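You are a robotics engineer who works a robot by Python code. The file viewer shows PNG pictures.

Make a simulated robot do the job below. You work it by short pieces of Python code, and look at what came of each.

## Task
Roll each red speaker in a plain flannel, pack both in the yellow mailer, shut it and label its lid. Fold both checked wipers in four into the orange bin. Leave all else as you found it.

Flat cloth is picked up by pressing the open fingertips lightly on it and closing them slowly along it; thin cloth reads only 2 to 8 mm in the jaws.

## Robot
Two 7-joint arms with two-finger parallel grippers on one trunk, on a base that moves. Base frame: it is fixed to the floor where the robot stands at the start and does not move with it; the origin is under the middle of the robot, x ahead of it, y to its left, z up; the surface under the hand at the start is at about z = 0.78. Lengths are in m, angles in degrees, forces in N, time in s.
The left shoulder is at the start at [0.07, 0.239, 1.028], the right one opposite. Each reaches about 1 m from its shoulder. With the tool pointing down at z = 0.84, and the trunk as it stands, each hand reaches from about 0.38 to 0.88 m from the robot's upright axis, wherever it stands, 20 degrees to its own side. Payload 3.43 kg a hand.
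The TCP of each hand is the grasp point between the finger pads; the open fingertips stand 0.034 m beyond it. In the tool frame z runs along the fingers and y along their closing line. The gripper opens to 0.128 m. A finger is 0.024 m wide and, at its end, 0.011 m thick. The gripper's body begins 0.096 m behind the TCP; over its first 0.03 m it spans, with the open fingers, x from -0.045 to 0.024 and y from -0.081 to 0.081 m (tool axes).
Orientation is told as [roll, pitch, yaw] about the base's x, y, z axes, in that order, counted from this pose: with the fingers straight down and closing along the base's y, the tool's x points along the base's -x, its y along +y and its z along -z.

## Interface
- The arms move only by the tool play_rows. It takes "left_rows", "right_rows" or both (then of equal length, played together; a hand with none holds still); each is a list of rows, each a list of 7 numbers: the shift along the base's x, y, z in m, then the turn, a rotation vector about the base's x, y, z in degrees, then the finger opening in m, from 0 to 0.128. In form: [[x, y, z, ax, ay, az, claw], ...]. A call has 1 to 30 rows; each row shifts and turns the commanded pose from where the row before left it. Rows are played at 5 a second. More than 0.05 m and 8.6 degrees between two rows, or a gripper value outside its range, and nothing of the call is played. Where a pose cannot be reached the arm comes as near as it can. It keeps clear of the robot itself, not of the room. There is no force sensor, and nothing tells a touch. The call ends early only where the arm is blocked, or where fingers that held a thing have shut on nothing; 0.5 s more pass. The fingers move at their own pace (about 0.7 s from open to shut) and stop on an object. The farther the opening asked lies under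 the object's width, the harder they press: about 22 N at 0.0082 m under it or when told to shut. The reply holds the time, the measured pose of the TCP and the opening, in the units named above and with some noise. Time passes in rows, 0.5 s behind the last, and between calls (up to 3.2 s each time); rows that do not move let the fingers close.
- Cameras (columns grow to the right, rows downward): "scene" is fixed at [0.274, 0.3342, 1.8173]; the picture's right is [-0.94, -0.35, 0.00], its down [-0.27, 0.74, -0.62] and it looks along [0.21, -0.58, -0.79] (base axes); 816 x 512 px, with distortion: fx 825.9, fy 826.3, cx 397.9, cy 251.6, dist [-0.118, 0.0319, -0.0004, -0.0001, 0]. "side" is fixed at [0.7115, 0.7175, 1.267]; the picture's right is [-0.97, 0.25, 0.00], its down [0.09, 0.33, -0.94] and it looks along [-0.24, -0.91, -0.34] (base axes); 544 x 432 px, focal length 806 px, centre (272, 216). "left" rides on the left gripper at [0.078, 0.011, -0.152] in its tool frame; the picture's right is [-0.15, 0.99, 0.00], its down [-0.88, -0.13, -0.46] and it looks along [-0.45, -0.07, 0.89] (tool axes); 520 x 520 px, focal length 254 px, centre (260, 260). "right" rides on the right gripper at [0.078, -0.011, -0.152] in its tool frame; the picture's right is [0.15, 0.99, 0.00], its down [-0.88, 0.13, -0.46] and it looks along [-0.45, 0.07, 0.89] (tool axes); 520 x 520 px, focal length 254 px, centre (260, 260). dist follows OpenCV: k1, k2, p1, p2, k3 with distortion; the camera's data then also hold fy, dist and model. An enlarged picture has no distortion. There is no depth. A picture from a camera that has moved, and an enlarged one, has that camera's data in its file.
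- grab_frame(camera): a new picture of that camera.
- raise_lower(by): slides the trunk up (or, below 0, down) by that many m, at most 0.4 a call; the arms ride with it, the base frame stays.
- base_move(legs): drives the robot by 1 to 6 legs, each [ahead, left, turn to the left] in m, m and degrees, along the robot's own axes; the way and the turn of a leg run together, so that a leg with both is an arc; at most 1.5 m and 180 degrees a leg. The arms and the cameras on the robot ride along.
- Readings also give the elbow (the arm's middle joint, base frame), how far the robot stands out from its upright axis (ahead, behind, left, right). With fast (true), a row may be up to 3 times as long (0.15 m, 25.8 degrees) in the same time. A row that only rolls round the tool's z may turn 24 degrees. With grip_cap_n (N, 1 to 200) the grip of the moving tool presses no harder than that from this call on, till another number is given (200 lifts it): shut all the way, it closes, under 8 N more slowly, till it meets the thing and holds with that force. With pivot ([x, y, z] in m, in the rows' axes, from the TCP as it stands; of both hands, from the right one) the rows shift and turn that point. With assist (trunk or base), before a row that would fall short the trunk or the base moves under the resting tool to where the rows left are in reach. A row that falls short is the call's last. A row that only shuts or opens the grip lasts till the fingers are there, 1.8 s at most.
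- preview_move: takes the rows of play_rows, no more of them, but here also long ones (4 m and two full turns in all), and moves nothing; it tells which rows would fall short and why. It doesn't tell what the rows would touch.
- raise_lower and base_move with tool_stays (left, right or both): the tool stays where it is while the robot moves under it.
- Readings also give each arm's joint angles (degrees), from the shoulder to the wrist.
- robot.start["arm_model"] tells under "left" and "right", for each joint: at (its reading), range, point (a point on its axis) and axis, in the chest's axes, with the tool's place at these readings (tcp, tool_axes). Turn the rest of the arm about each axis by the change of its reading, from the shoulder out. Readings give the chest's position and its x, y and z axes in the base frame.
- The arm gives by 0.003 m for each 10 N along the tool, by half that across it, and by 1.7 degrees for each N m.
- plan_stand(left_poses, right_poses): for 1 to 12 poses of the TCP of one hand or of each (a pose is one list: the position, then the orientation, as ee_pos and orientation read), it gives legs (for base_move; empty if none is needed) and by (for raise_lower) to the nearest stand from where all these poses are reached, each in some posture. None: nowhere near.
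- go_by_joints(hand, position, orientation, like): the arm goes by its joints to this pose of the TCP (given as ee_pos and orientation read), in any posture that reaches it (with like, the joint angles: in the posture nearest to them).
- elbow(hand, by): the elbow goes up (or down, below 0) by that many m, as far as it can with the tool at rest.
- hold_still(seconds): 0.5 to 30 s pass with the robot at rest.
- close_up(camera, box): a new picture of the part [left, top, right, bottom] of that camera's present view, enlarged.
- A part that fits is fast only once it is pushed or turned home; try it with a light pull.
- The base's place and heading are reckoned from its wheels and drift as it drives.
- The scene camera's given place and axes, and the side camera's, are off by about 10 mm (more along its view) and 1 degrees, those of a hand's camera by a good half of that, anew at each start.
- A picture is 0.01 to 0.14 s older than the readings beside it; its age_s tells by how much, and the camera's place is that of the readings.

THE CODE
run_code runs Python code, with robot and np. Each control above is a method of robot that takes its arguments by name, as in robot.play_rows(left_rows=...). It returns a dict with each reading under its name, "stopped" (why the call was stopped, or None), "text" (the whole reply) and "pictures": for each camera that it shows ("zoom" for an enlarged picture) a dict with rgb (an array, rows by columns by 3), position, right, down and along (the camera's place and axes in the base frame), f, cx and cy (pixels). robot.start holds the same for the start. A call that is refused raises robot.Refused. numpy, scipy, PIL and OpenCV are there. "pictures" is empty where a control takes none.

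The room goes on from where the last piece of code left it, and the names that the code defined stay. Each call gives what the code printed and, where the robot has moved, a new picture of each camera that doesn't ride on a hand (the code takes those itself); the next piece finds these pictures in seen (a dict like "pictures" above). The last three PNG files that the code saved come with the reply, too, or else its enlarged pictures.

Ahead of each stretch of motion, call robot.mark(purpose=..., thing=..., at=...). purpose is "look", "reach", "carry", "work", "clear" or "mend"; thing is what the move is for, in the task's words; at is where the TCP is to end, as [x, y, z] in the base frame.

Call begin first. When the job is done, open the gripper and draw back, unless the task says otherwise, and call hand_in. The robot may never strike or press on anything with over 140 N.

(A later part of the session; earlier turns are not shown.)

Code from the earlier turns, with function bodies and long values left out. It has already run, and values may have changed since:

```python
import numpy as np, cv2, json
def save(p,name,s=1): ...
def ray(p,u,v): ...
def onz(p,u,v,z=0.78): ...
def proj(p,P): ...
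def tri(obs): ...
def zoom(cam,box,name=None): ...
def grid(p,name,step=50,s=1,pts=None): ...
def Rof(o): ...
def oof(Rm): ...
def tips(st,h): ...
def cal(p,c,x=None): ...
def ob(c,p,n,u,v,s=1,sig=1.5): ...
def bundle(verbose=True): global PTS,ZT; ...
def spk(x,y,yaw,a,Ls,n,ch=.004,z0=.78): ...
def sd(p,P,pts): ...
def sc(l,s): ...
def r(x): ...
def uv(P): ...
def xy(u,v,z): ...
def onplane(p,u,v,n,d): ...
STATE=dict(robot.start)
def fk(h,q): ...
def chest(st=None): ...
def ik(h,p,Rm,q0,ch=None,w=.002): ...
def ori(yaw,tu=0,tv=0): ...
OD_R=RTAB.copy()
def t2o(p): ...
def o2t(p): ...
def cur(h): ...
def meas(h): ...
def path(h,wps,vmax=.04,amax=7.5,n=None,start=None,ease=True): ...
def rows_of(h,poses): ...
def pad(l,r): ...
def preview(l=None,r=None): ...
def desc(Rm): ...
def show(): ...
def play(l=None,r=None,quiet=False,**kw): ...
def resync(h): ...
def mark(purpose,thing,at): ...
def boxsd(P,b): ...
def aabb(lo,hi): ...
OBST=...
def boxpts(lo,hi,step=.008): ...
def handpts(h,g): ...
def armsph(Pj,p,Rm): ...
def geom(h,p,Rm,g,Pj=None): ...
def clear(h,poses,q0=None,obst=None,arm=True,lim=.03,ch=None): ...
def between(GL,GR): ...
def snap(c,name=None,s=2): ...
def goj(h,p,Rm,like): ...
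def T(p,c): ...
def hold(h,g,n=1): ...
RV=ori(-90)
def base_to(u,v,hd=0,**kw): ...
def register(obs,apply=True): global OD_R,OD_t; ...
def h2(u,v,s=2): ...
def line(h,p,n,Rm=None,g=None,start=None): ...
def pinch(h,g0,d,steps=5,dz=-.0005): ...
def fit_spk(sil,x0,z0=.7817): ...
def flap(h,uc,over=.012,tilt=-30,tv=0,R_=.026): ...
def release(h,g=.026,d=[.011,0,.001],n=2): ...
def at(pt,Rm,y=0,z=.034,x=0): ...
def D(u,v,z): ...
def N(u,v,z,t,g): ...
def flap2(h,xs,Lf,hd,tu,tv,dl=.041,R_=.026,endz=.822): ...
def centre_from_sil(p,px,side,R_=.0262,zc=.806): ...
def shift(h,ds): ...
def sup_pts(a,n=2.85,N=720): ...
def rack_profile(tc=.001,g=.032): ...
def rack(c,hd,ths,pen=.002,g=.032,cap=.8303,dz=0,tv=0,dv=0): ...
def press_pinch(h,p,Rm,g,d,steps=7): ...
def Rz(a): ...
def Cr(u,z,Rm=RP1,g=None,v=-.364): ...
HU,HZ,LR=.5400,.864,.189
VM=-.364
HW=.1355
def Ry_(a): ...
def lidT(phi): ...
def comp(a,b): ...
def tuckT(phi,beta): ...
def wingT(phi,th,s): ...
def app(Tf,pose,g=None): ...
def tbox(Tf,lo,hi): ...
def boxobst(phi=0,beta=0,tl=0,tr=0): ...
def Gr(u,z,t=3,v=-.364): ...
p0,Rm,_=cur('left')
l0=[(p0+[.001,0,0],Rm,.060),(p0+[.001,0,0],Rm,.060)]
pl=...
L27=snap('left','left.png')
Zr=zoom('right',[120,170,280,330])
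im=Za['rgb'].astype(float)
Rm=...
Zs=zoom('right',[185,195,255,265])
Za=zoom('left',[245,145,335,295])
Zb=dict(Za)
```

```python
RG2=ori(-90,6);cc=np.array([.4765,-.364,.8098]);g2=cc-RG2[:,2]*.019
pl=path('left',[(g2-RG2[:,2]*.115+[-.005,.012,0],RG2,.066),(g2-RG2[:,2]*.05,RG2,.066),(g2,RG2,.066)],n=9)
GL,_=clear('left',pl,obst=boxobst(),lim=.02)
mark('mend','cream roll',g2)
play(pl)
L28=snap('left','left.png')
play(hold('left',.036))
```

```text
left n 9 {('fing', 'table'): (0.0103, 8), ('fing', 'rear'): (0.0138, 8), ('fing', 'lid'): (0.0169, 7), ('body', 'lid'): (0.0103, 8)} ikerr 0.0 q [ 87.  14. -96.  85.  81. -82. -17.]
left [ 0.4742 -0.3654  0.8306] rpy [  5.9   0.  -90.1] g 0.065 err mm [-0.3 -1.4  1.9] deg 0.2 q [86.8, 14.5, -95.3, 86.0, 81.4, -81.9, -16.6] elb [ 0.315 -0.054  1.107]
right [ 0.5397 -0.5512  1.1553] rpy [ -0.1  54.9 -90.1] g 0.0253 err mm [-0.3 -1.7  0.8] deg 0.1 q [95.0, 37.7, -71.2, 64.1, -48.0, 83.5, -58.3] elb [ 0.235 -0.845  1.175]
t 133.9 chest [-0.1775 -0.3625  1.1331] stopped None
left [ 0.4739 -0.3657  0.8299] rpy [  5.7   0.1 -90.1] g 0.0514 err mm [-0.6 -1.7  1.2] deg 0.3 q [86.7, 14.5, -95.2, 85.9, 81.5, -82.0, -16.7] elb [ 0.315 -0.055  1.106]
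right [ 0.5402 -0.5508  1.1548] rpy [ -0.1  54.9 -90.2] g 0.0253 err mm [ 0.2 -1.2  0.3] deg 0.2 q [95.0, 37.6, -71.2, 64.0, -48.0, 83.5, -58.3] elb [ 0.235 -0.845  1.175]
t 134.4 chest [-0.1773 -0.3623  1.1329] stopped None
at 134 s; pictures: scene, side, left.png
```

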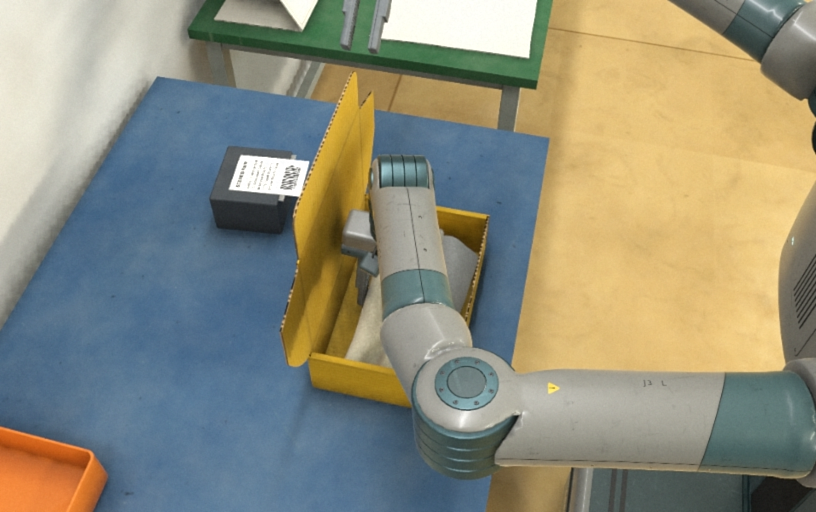

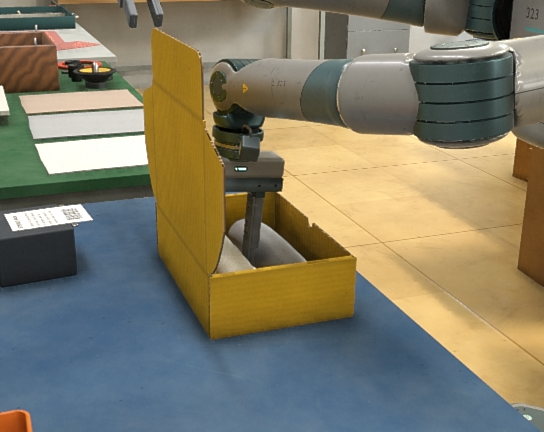

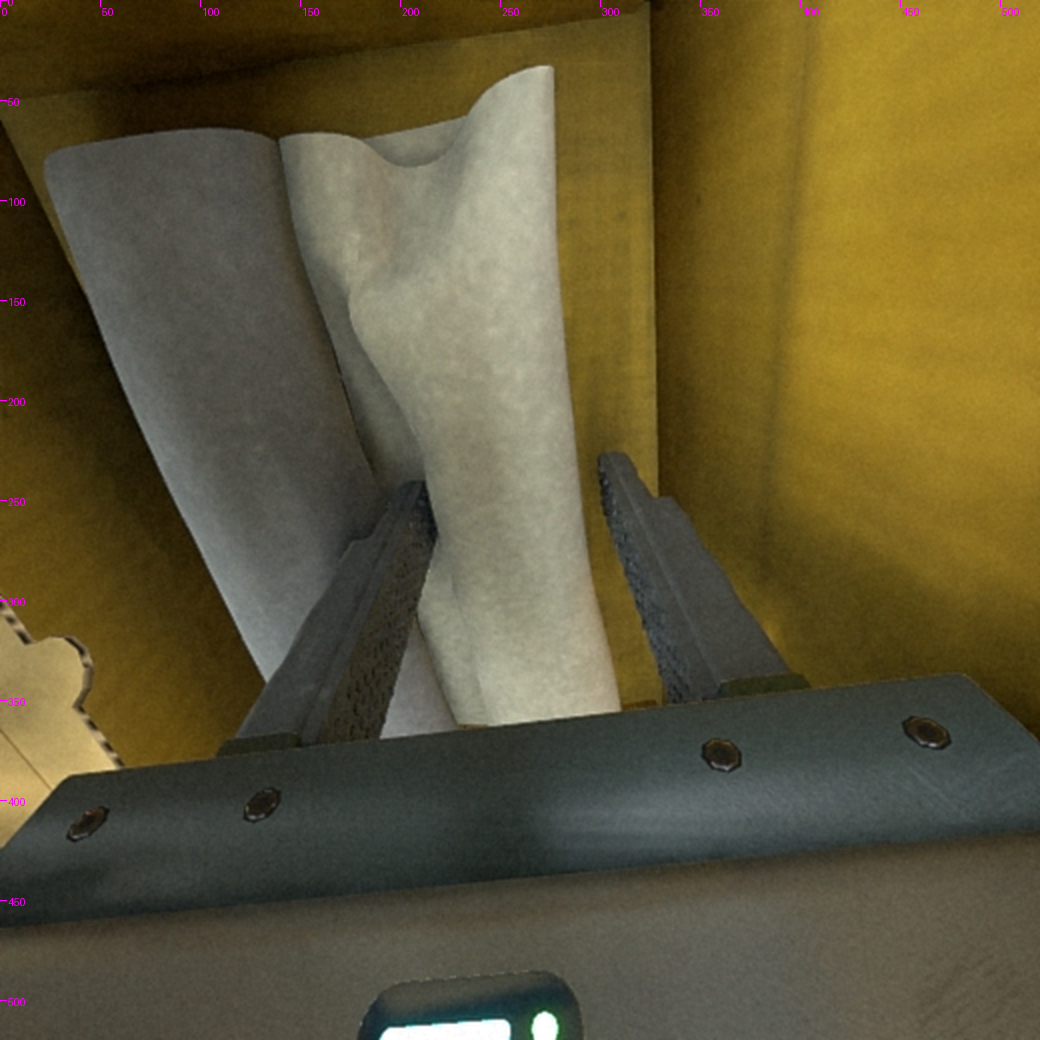

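```python
show()
pL=snap('left','a_left.png')
pS=snap('side','a_side.png')
pC=snap('scene','a_scene.png')
import inspect
```

```text
left [ 0.4739 -0.3657  0.8299] rpy [  5.7   0.1 -90.1] g 0.0514 err mm [-0.6 -1.7  1.2] deg 0.3 q [86.7, 14.5, -95.2, 85.9, 81.5, -82.0, -16.7] elb [ 0.315 -0.055  1.106]
right [ 0.5402 -0.5508  1.1548] rpy [ -0.1  54.9 -90.2] g 0.0253 err mm [ 0.2 -1.2  0.3] deg 0.2 q [95.0, 37.6, -71.2, 64.0, -48.0, 83.5, -58.3] elb [ 0.235 -0.845  1.175]
t 134.4 chest [-0.1773 -0.3623  1.1329] stopped None
at 134 s; pictures: a_left.png, a_side.png, a_scene.png
```

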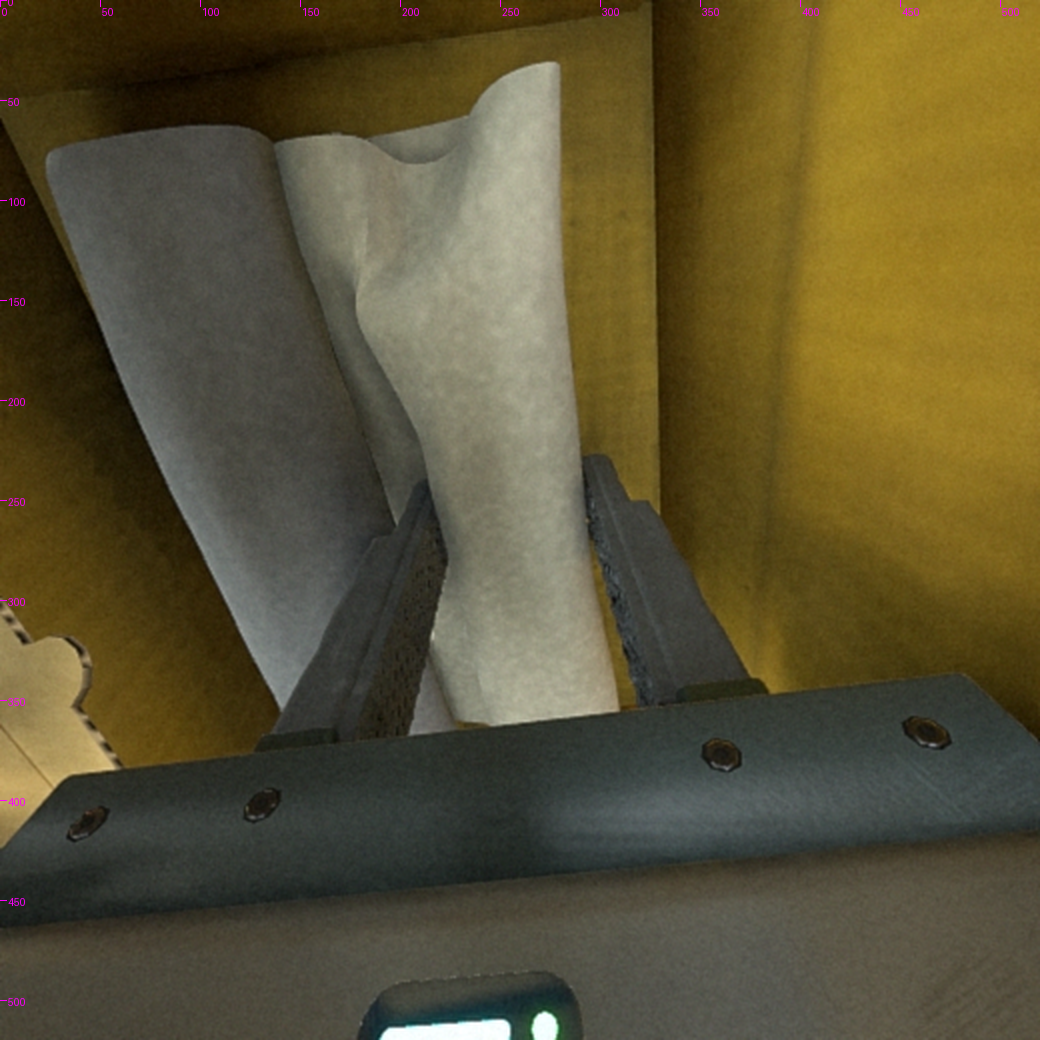

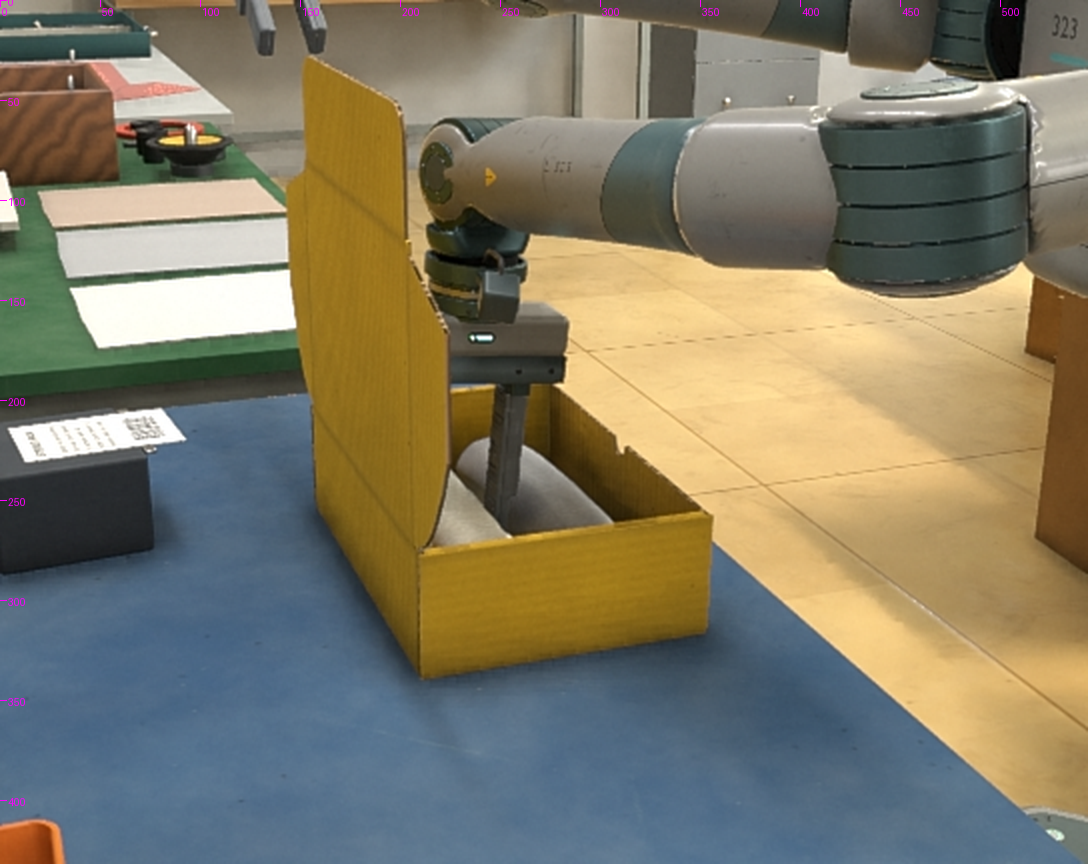

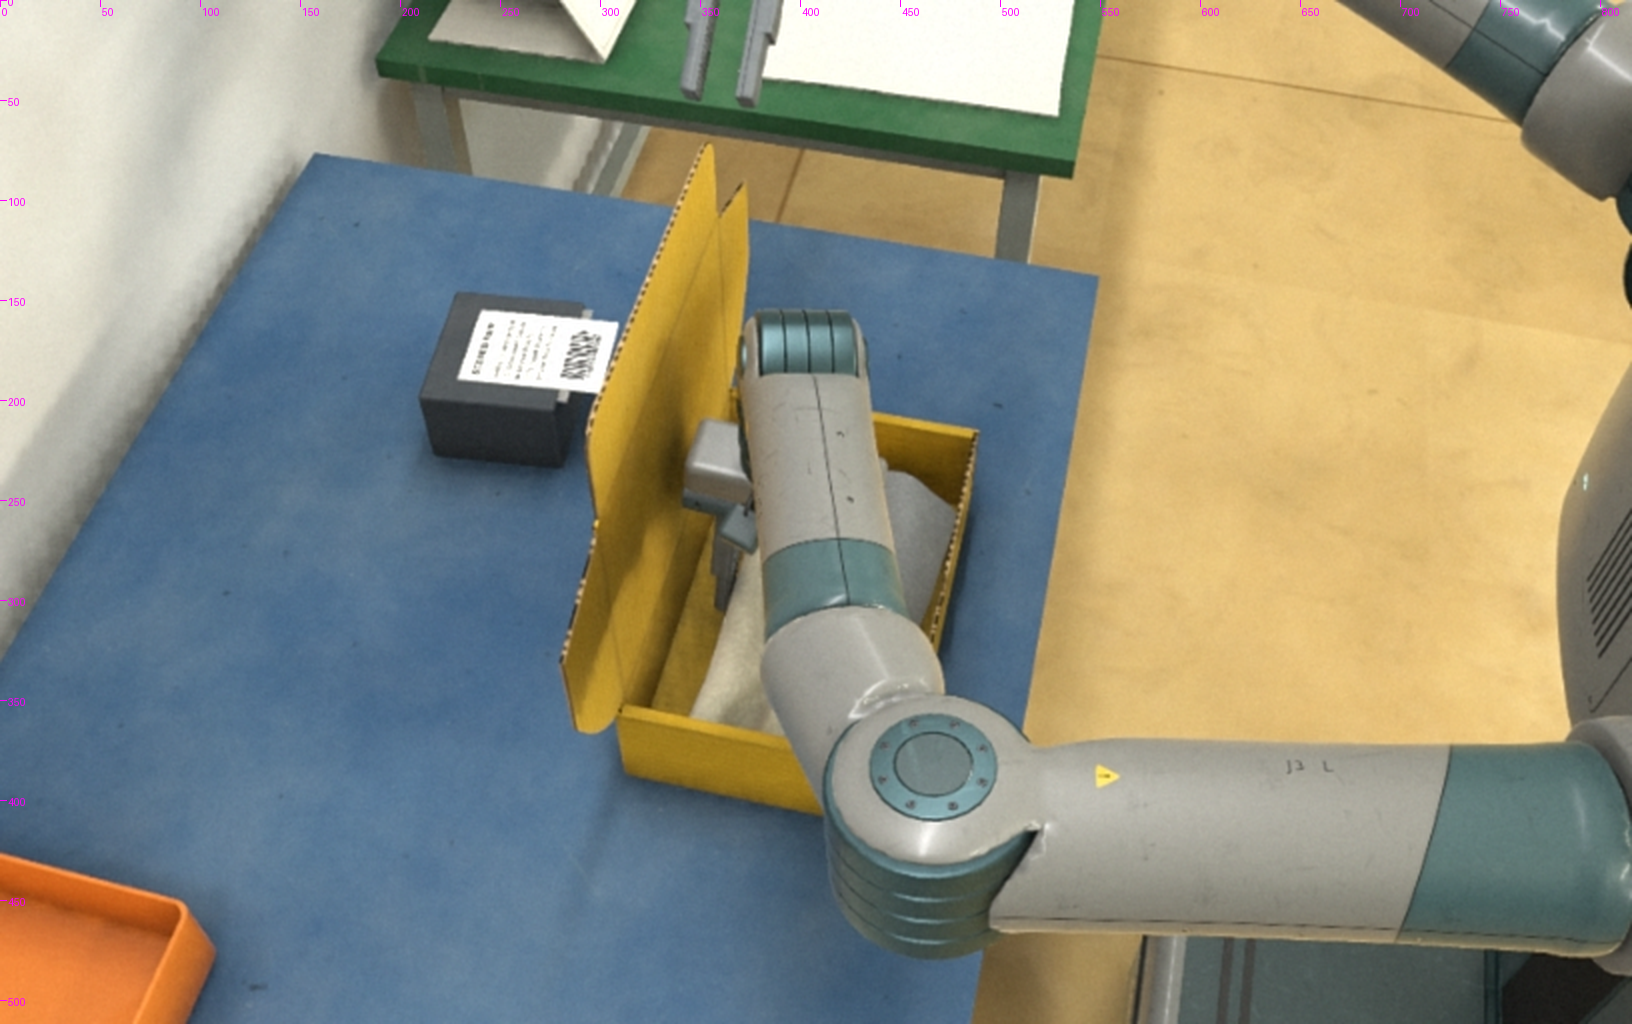

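```python
mark('mend','red speaker in the cream flannel',[0.462,-0.366,0.99])
l=path('left',[([0.474,-0.364,0.87],RG2,.036),([0.468,-0.364,0.93],ori(-90,3),.036),([0.462,-0.364,0.99],ori(-90,0),.036)],n=9)
play(l)
pS=snap('side','a_side.png')
z=zoom('side',[170,110,370,300]);grid(z,'a_z.png',s=1)
pL=snap('left','a_left.png')
```

```text
left [ 0.4622 -0.3654  0.9896] rpy [  0.    0.1 -90.1] g 0.051 err mm [ 0.2 -1.4 -0.4] deg 0.2 q [98.2, 13.8, -87.8, 82.6, 97.0, -95.1, -19.8] elb [ 0.313 -0.06   1.195]
right [ 0.5406 -0.551   1.1547] rpy [ -0.2  54.9 -90.2] g 0.0253 err mm [ 0.6 -1.5  0.2] deg 0.2 q [95.8, 37.9, -73.0, 64.1, -46.8, 82.8, -58.9] elb [ 0.233 -0.847  1.18 ]
t 136.7 chest [-0.1765 -0.3625  1.1333] stopped None
at 137 s; pictures: scene, side, a_side.png, a_z.png, a_left.png
```

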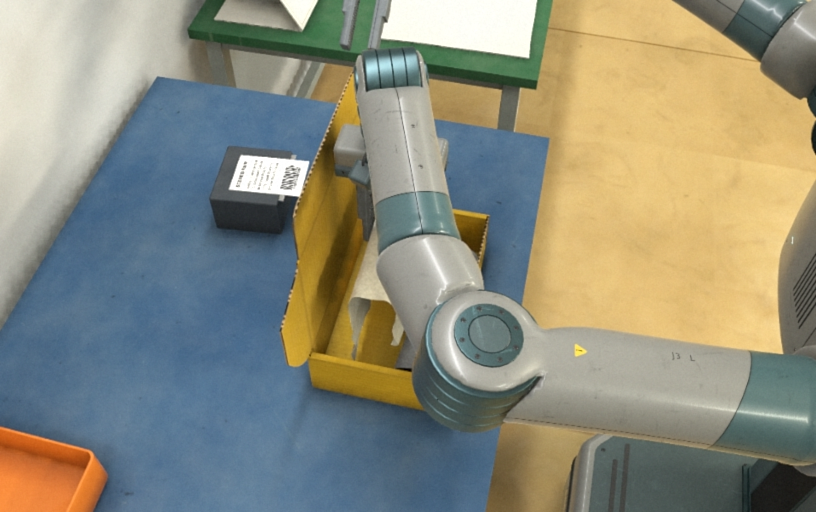

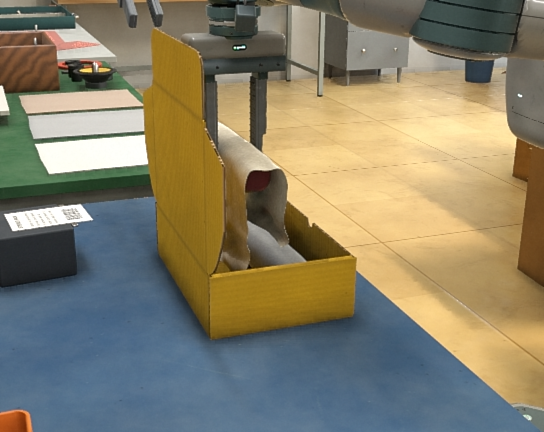

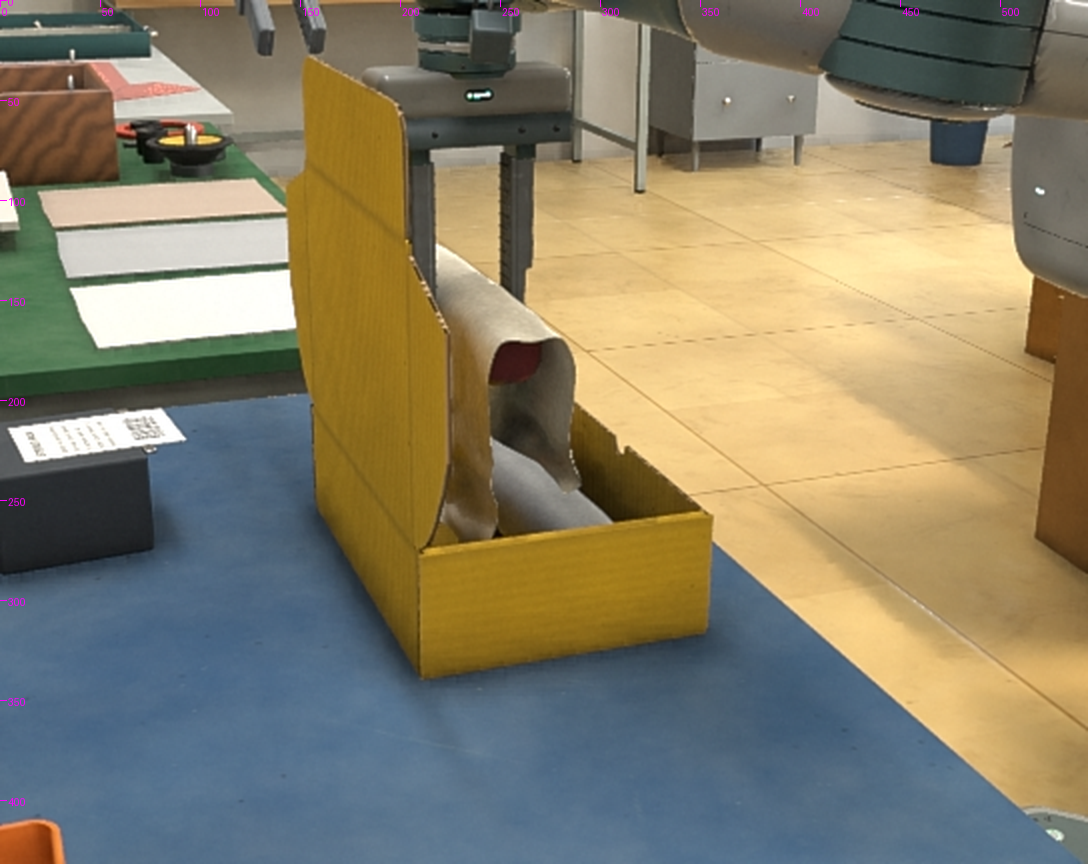

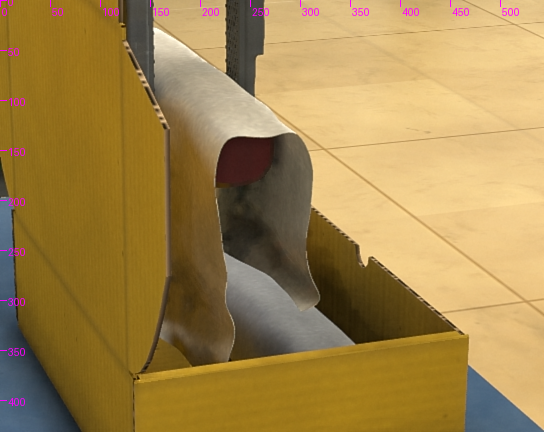

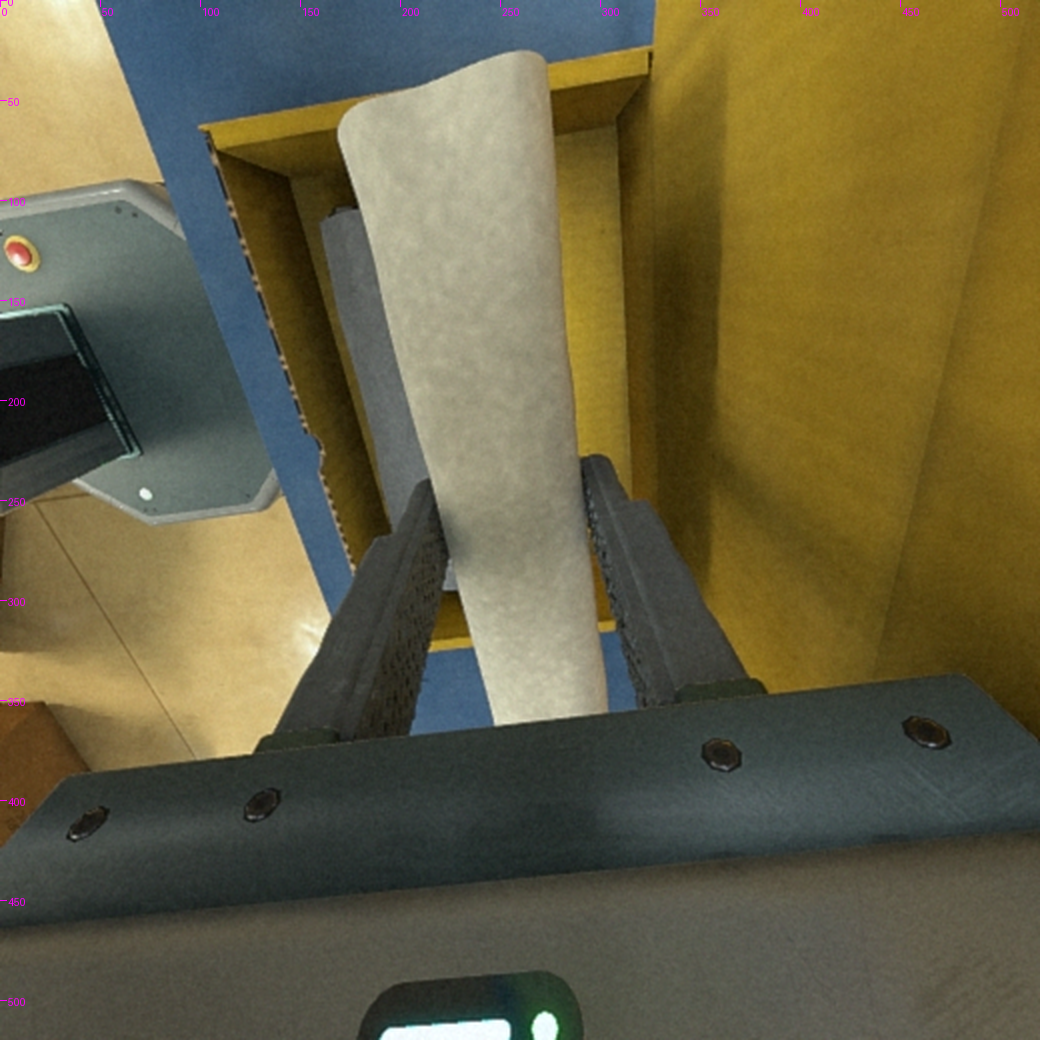

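```python
z=zoom('side',[205,150,315,280]);grid(z,'a_z.png',s=2)
z2=zoom('scene',[320,230,440,390]);grid(z2,'a_z2.png',s=2)
print(z['rgb'].shape,z2['rgb'].shape)
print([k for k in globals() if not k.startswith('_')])
```

```text
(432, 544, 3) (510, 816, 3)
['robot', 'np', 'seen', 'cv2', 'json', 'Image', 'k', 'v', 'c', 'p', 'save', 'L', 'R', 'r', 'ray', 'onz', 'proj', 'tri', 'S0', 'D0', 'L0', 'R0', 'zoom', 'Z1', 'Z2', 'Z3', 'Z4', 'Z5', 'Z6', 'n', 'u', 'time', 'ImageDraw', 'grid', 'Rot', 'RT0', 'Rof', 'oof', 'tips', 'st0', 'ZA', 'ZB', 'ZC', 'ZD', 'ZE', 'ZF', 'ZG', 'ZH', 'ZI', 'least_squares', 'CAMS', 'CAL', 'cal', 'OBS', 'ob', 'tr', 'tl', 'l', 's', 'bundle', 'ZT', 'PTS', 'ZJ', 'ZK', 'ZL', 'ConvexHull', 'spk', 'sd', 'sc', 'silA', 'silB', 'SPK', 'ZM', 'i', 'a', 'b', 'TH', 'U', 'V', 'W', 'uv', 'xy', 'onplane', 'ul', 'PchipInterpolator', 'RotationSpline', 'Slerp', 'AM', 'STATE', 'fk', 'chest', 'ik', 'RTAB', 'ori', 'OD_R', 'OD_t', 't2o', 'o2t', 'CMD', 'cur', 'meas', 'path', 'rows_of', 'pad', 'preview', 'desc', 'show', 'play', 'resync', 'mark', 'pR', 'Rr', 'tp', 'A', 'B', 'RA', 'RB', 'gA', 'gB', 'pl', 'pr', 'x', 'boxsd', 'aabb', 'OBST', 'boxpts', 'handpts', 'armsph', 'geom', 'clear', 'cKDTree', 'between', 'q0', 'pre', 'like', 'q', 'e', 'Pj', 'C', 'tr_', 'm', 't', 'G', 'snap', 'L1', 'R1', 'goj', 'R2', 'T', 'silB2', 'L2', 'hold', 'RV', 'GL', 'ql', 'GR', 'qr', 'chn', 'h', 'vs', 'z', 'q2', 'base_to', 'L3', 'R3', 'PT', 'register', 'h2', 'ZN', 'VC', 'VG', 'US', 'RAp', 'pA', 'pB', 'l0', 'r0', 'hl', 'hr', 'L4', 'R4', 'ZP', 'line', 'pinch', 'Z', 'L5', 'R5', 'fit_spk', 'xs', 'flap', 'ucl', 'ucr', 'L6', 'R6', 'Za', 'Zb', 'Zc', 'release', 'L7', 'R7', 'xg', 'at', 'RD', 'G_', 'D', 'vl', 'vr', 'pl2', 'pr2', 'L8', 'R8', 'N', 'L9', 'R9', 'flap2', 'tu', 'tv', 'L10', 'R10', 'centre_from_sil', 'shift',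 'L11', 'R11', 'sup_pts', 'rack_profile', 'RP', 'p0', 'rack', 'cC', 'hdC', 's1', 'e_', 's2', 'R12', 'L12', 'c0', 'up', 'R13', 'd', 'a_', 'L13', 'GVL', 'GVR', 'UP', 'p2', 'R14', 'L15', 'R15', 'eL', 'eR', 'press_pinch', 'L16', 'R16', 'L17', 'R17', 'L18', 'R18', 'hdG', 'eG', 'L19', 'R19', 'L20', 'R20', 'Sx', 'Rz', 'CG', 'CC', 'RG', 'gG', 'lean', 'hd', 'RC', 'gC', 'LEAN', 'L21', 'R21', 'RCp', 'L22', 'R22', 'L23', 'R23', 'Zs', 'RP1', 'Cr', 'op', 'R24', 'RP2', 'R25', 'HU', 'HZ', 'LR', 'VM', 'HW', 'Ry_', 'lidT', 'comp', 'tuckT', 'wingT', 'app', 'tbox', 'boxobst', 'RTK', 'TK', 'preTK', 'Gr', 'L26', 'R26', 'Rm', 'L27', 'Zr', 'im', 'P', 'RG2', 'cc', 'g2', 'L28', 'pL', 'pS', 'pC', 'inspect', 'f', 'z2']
at 138 s; pictures: a_z.png, a_z2.png
```

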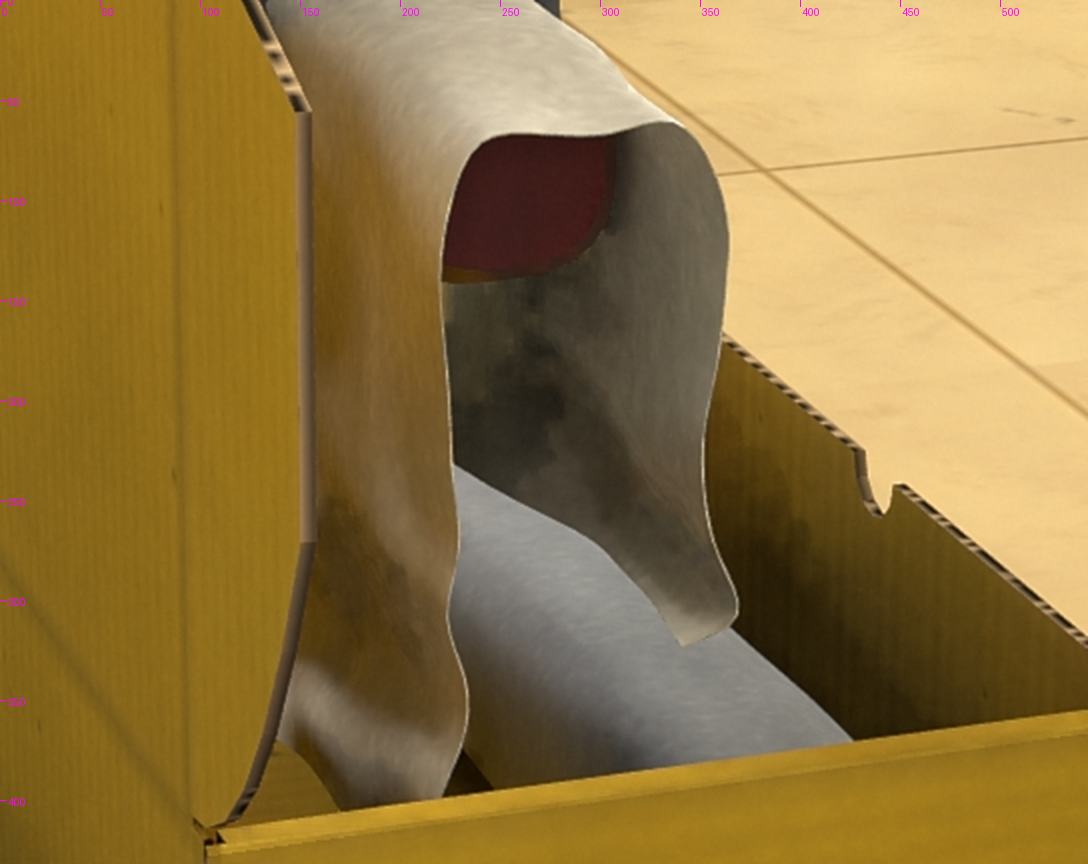

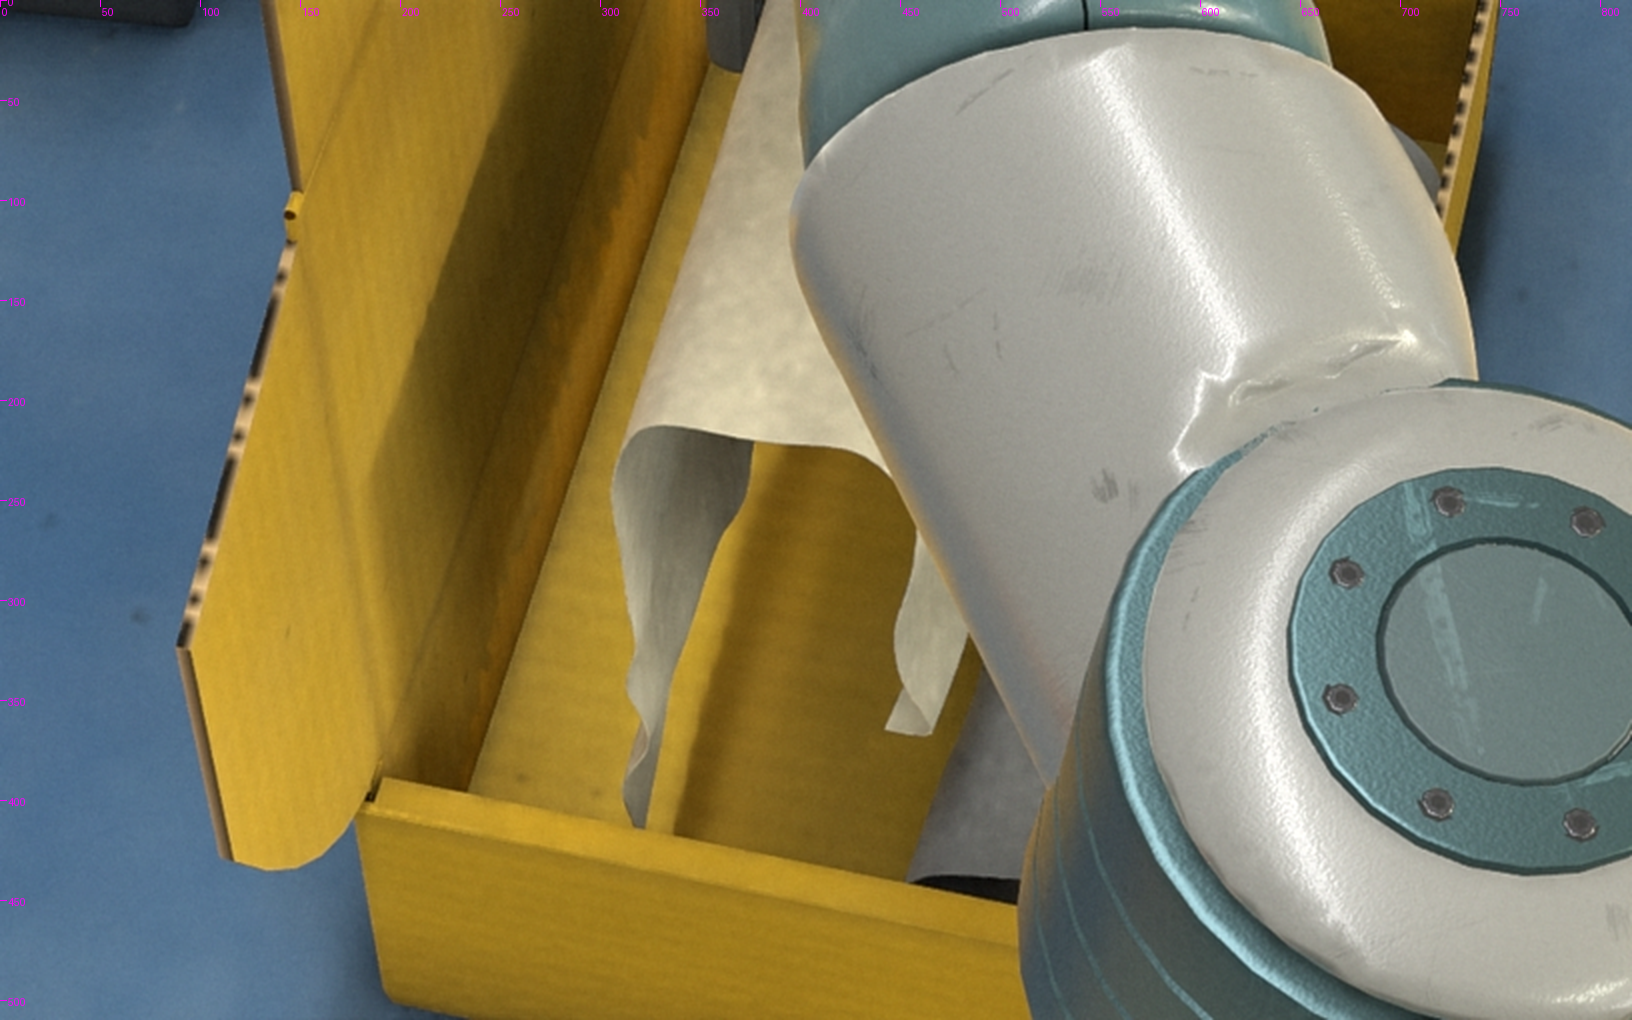

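```python
Zs=T(z,'side');Zc=T(z2,'scene')
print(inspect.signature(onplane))
print('near corner',tri([(Zs,341,322),(Zc,442.5,365)]))
print('near bend',tri([(Zs,369,305),(Zc,466,367)]))
def onv(pic,u_,v_,vv):
    o=np.array(pic['position']);d=ray(pic,u_,v_)
    d=d[1] if isinstance(d,tuple) else d
    return o+d*(vv-o[1])/d[1]
for n,(a,b) in dict(far=(643,828),top=(660,426)).items(): print(n,onv(Zc,a/2,b/2,-.243).round(4))
edge=[(443,797),(468,712),(447,615),(459,540),(442,290),(450,200),(475,148),(510,133),(600,135),(665,121),(705,150),(728,230),(722,330),(704,440),(710,530),(738,605),(728,628),(682,644)]
E=np.array([onv(Zs,a/2,b/2,-.243) for a,b in edge]);print(E.round(3));print(np.r_[0,np.cumsum(np.linalg.norm(np.diff(E,axis=0),axis=1))].round(3))
print('spk',[onv(Zs,a/2,b/2,-.285).round(4) for a,b in [(520,274),(612,180),(590,248)]])
```

```text
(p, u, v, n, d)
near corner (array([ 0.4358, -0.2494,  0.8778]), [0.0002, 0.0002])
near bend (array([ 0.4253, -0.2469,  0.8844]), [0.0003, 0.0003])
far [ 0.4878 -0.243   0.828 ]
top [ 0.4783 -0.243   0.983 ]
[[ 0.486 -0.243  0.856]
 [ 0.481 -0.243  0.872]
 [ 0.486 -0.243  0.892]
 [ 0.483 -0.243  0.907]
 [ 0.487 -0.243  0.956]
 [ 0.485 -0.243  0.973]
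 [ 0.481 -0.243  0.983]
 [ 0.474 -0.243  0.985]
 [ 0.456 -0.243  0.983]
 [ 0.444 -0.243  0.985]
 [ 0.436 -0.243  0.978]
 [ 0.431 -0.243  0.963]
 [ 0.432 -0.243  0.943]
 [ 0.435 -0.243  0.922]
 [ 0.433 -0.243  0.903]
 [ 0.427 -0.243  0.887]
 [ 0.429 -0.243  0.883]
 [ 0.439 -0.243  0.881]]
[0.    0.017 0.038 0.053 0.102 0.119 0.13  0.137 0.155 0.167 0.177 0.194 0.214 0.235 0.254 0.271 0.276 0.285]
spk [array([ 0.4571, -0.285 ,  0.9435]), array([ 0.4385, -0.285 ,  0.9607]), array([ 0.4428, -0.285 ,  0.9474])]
at 138 s; pictures: none, as the robot has not moved
```

```python
Ts=T(pS,'side');Tc=T(pC,'scene')
for vv in (0.08,0.10):
  for uu in (0.35,0.45,0.6): print(vv,uu,np.round(proj(Ts,[uu,vv,.783]),0),np.round(proj(Tc,[uu,vv,.783]),0))
VR=-0.025
dzc=.0226
def Zt(hc): return .7805+hc+dzc
wps=[([0.462,-0.345,1.04],RV,.036),([0.468,-0.2,1.045],RV,.036),([0.505,-0.07,1.01],RV,.036),([0.525,VR,Zt(.16)],RV,.036)]
l1=path('left',wps+[([0.495,VR,Zt(.125)],RV,.036)],n=13,ease=True)
wp2=[([0.46,VR,Zt(.10)],RV,.036),([0.42,VR,Zt(.07)],RV,.036),([0.385,VR,Zt(.04)],RV,.036),([0.368,VR,Zt(.0285)],RV,.036)]
l=path('left',wps+[([0.495,VR,Zt(.125)],RV,.036)]+wp2,vmax=.032)
print(len(l));print(np.array([x[0] for x in l]).round(3))
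print(preview(l,None))
print(OBST.keys() if isinstance(OBST,dict) else len(OBST))
```

```text
0.08 0.35 [[478. 444.]] [[397. 632.]]
0.08 0.45 [[388. 465.]] [[316. 612.]]
0.08 0.6 [[238. 500.]] [[199. 581.]]
0.1 0.35 [[490. 456.]] [[393. 649.]]
0.1 0.45 [[398. 478.]] [[311. 628.]]
0.1 0.6 [[245. 515.]] [[193. 597.]]
21
[[ 0.462 -0.36   1.011]
 [ 0.462 -0.348  1.039]
 [ 0.462 -0.328  1.042]
 [ 0.463 -0.299  1.043]
 [ 0.464 -0.264  1.044]
 [ 0.466 -0.228  1.045]
 [ 0.468 -0.195  1.045]
 [ 0.474 -0.165  1.042]
 [ 0.482 -0.134  1.035]
 [ 0.492 -0.105  1.025]
 [ 0.502 -0.078  1.014]
 [ 0.512 -0.053  0.999]
 [ 0.523 -0.029  0.976]
 [ 0.52  -0.025  0.952]
 [ 0.495 -0.025  0.928]
 [ 0.47  -0.025  0.91 ]
 [ 0.445 -0.025  0.892]
 [ 0.42  -0.025  0.873]
 [ 0.397 -0.025  0.853]
 [ 0.378 -0.025  0.838]
 [ 0.368 -0.025  0.832]]
every row is in reach
{'stopped': None, 'text': 'every row is in reach', 'every row is in reach': '', 'pictures': {}}
dict_keys(['table', 'lid', 'wings', 'front', 'wl', 'wr', 'disp', 'wings2', 'floor'])
at 138 s; pictures: scene, side
```

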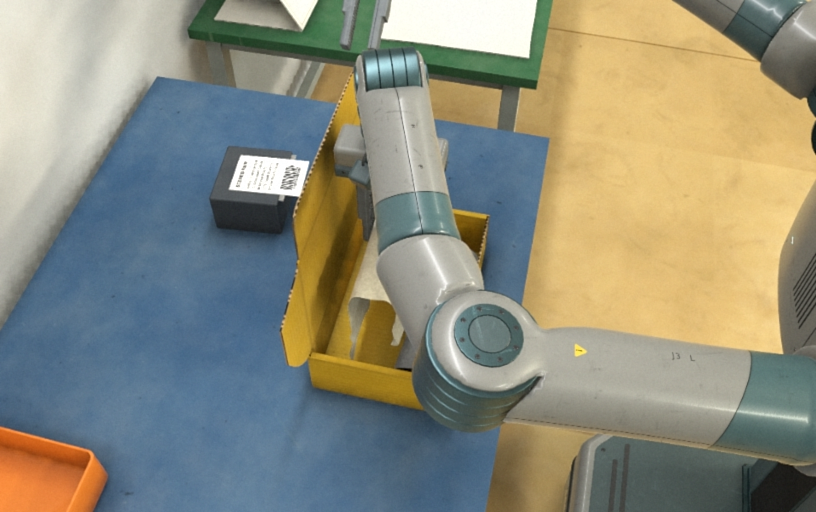

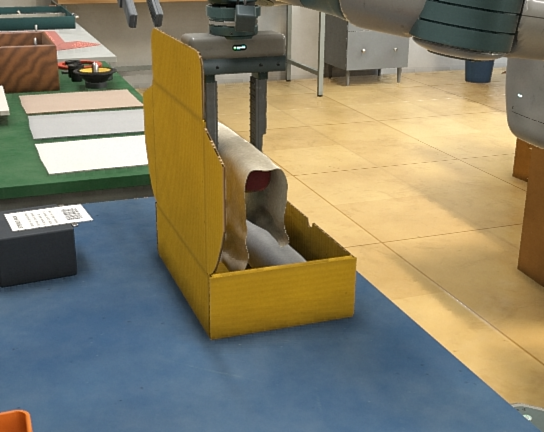

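```python
VR=-0.068
wps=[([0.462,-0.35,1.04],RV,.036),([0.465,-0.22,1.045],RV,.036),([0.475,-0.10,1.035],RV,.036),([0.486,VR,Zt(.185)],RV,.036),([0.482,VR,Zt(.145)],RV,.036),([0.46,VR,Zt(.12)],RV,.036),
([0.43,VR,Zt(.097)],RV,.036),([0.395,VR,Zt(.07)],RV,.036),([0.362,VR,Zt(.04)],RV,.036),([0.346,VR,Zt(.0285)],RV,.036)]
l=path('left',wps,vmax=.03)
print(len(l));G,q=clear('left',l)
mark('mend','red speaker in the cream flannel',l[-1][0])
play(l)
z=zoom('side',[314,250,544,432]);grid(z,'a_z.png',s=2)
pL=snap('left','a_left.png')
```

```text
21
left n 21 {('fing', 'table'): (0.0176, 20), ('body', 'lid'): (0.011, 6)} ikerr 0.0 q [ 84.  57. -93. 117.  83. -85. -28.]
left [ 0.3464 -0.0682  0.8314] rpy [  0.   0. -90.] g 0.051 err mm [ 0.4 -0.2 -0.2] deg 0.0 q [83.7, 56.9, -91.9, 118.0, 83.3, -85.2, -27.7] elb [0.158 0.213 1.102]
right [ 0.5405 -0.5493  1.1549] rpy [ -0.2  54.8 -90.2] g 0.0253 err mm [0.5 0.3 0.4] deg 0.2 q [96.0, 37.7, -73.0, 63.7, -46.7, 83.1, -58.9] elb [ 0.234 -0.845  1.178]
t 142.9 chest [-0.1773 -0.3609  1.1309] stopped None
at 143 s; pictures: scene, side, a_z.png, a_left.png
```

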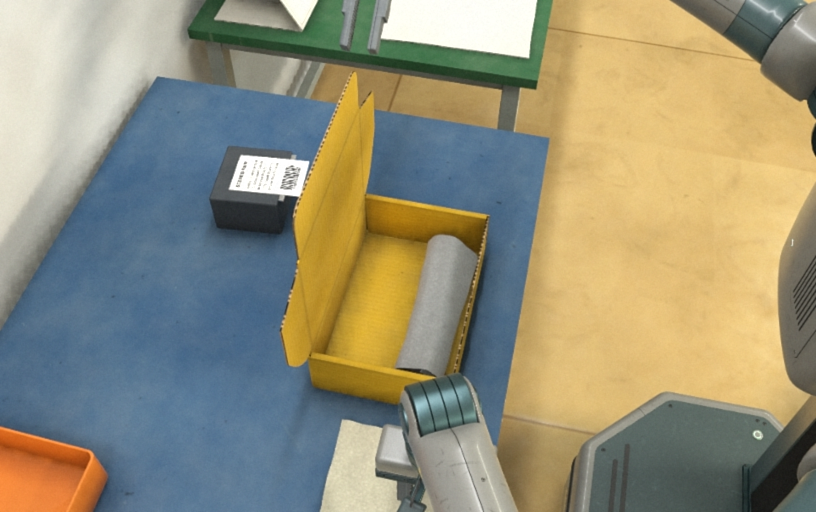

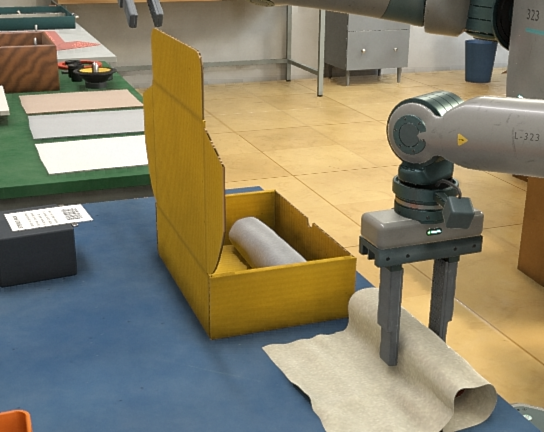

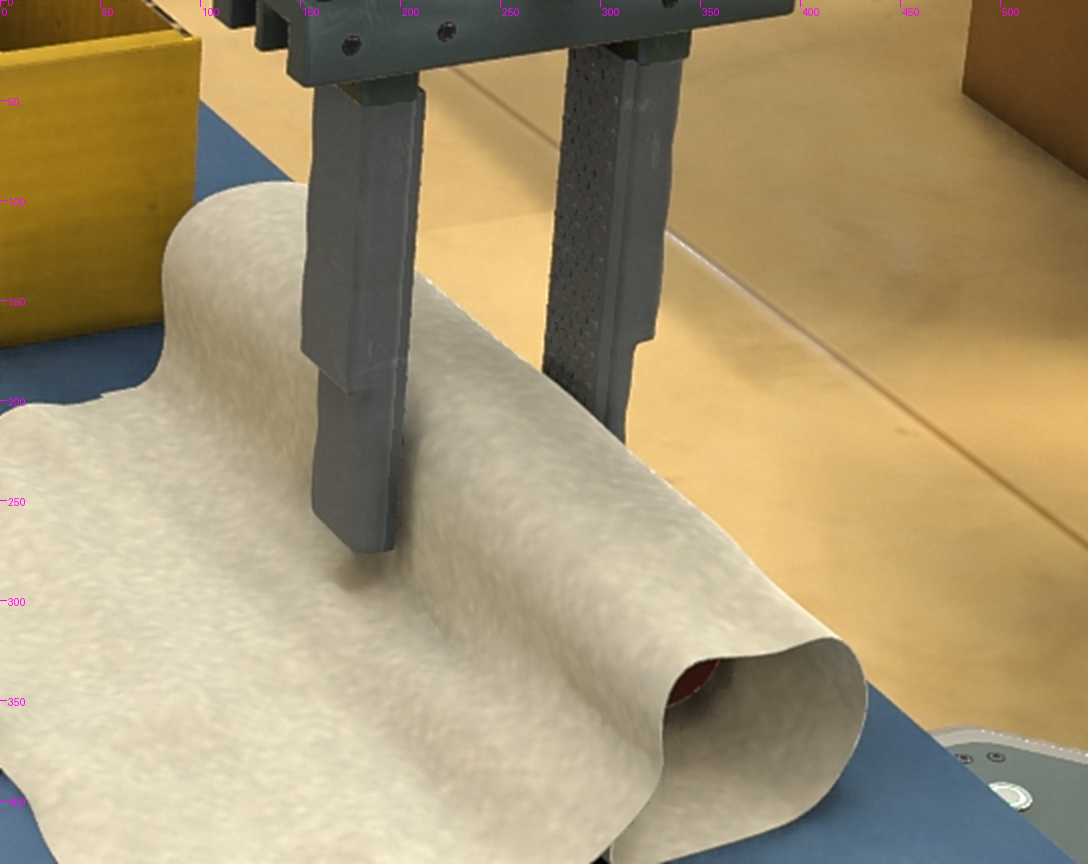

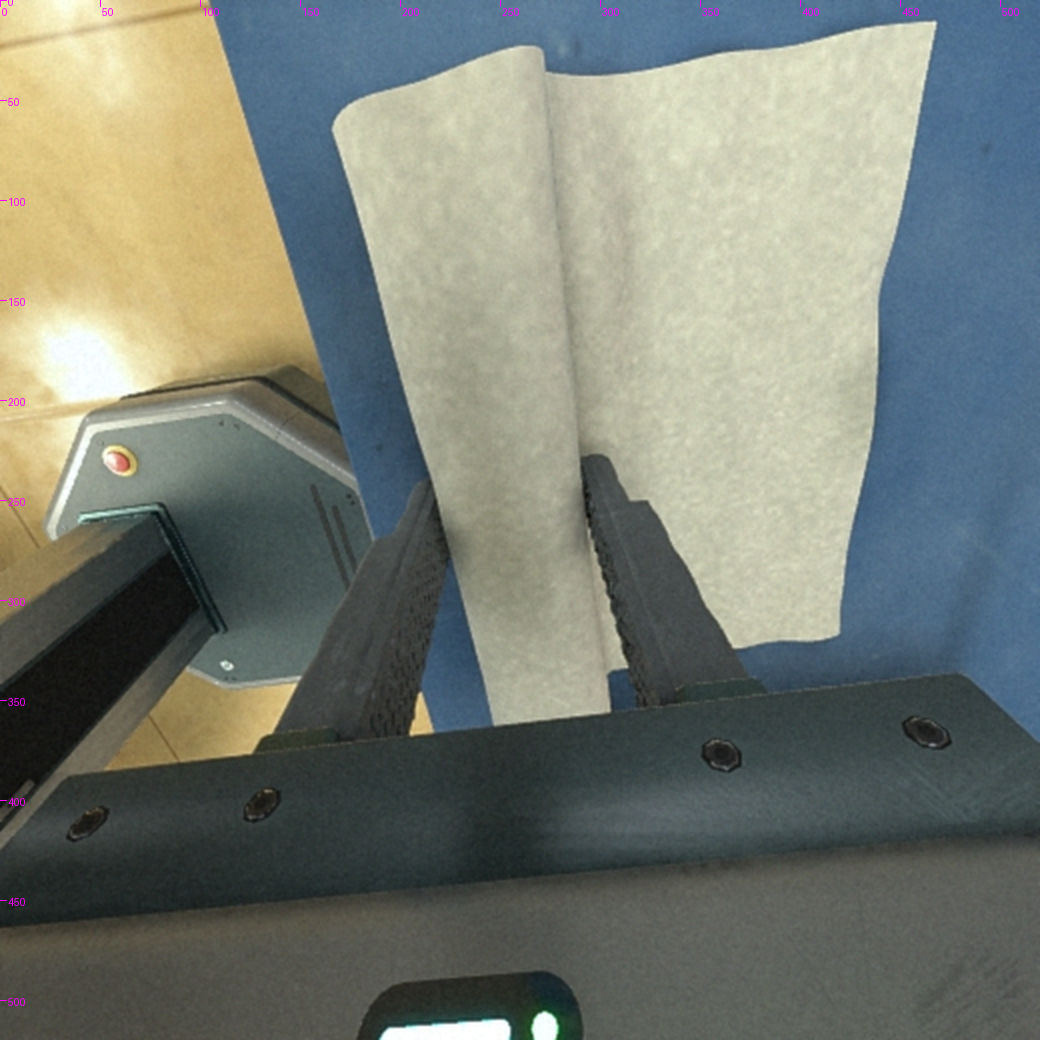

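```python
TL_=T(pL,'left');Zs=T(z,'side')
for n,(a,b) in dict(farL=(936,22),m1=(900,205),m2=(880,290),m3=(875,420),m4=(848,560),farR=(839,634),rEdge=(740,647),rEdge2=(612,671),lEdge=(600,75)).items(): print(n,onz(TL_,a/2,b/2,.782).round(4))
for n,(a,b) in dict(step=(101,396),lbot=(610,858),lb2=(790,825)).items(): print(n,onz(Zs,a/2,b/2,.782).round(4))
z3=zoom('side',[290,310,380,360]);grid(z3,'a_z.png',s=2)
z4=zoom('scene',[330,390,430,460]);grid(z4,'a_z2.png',s=1)
```

```text
farL [0.4874 0.053  0.782 ]
m1 [0.4851 0.0078 0.782 ]
m2 [ 0.4827 -0.0175  0.782 ]
m3 [ 0.4881 -0.0653  0.782 ]
m4 [ 0.486  -0.1296  0.782 ]
farR [ 0.4872 -0.1721  0.782 ]
rEdge [ 0.4401 -0.1728  0.782 ]
rEdge2 [ 0.3768 -0.1785  0.782 ]
lEdge [0.3907 0.0561 0.782 ]
step [ 0.3875 -0.1792  0.782 ]
lbot [0.3702 0.0472 0.782 ]
lb2 [0.3264 0.0494 0.782 ]
at 143 s; pictures: a_z.png, a_z2.png
```

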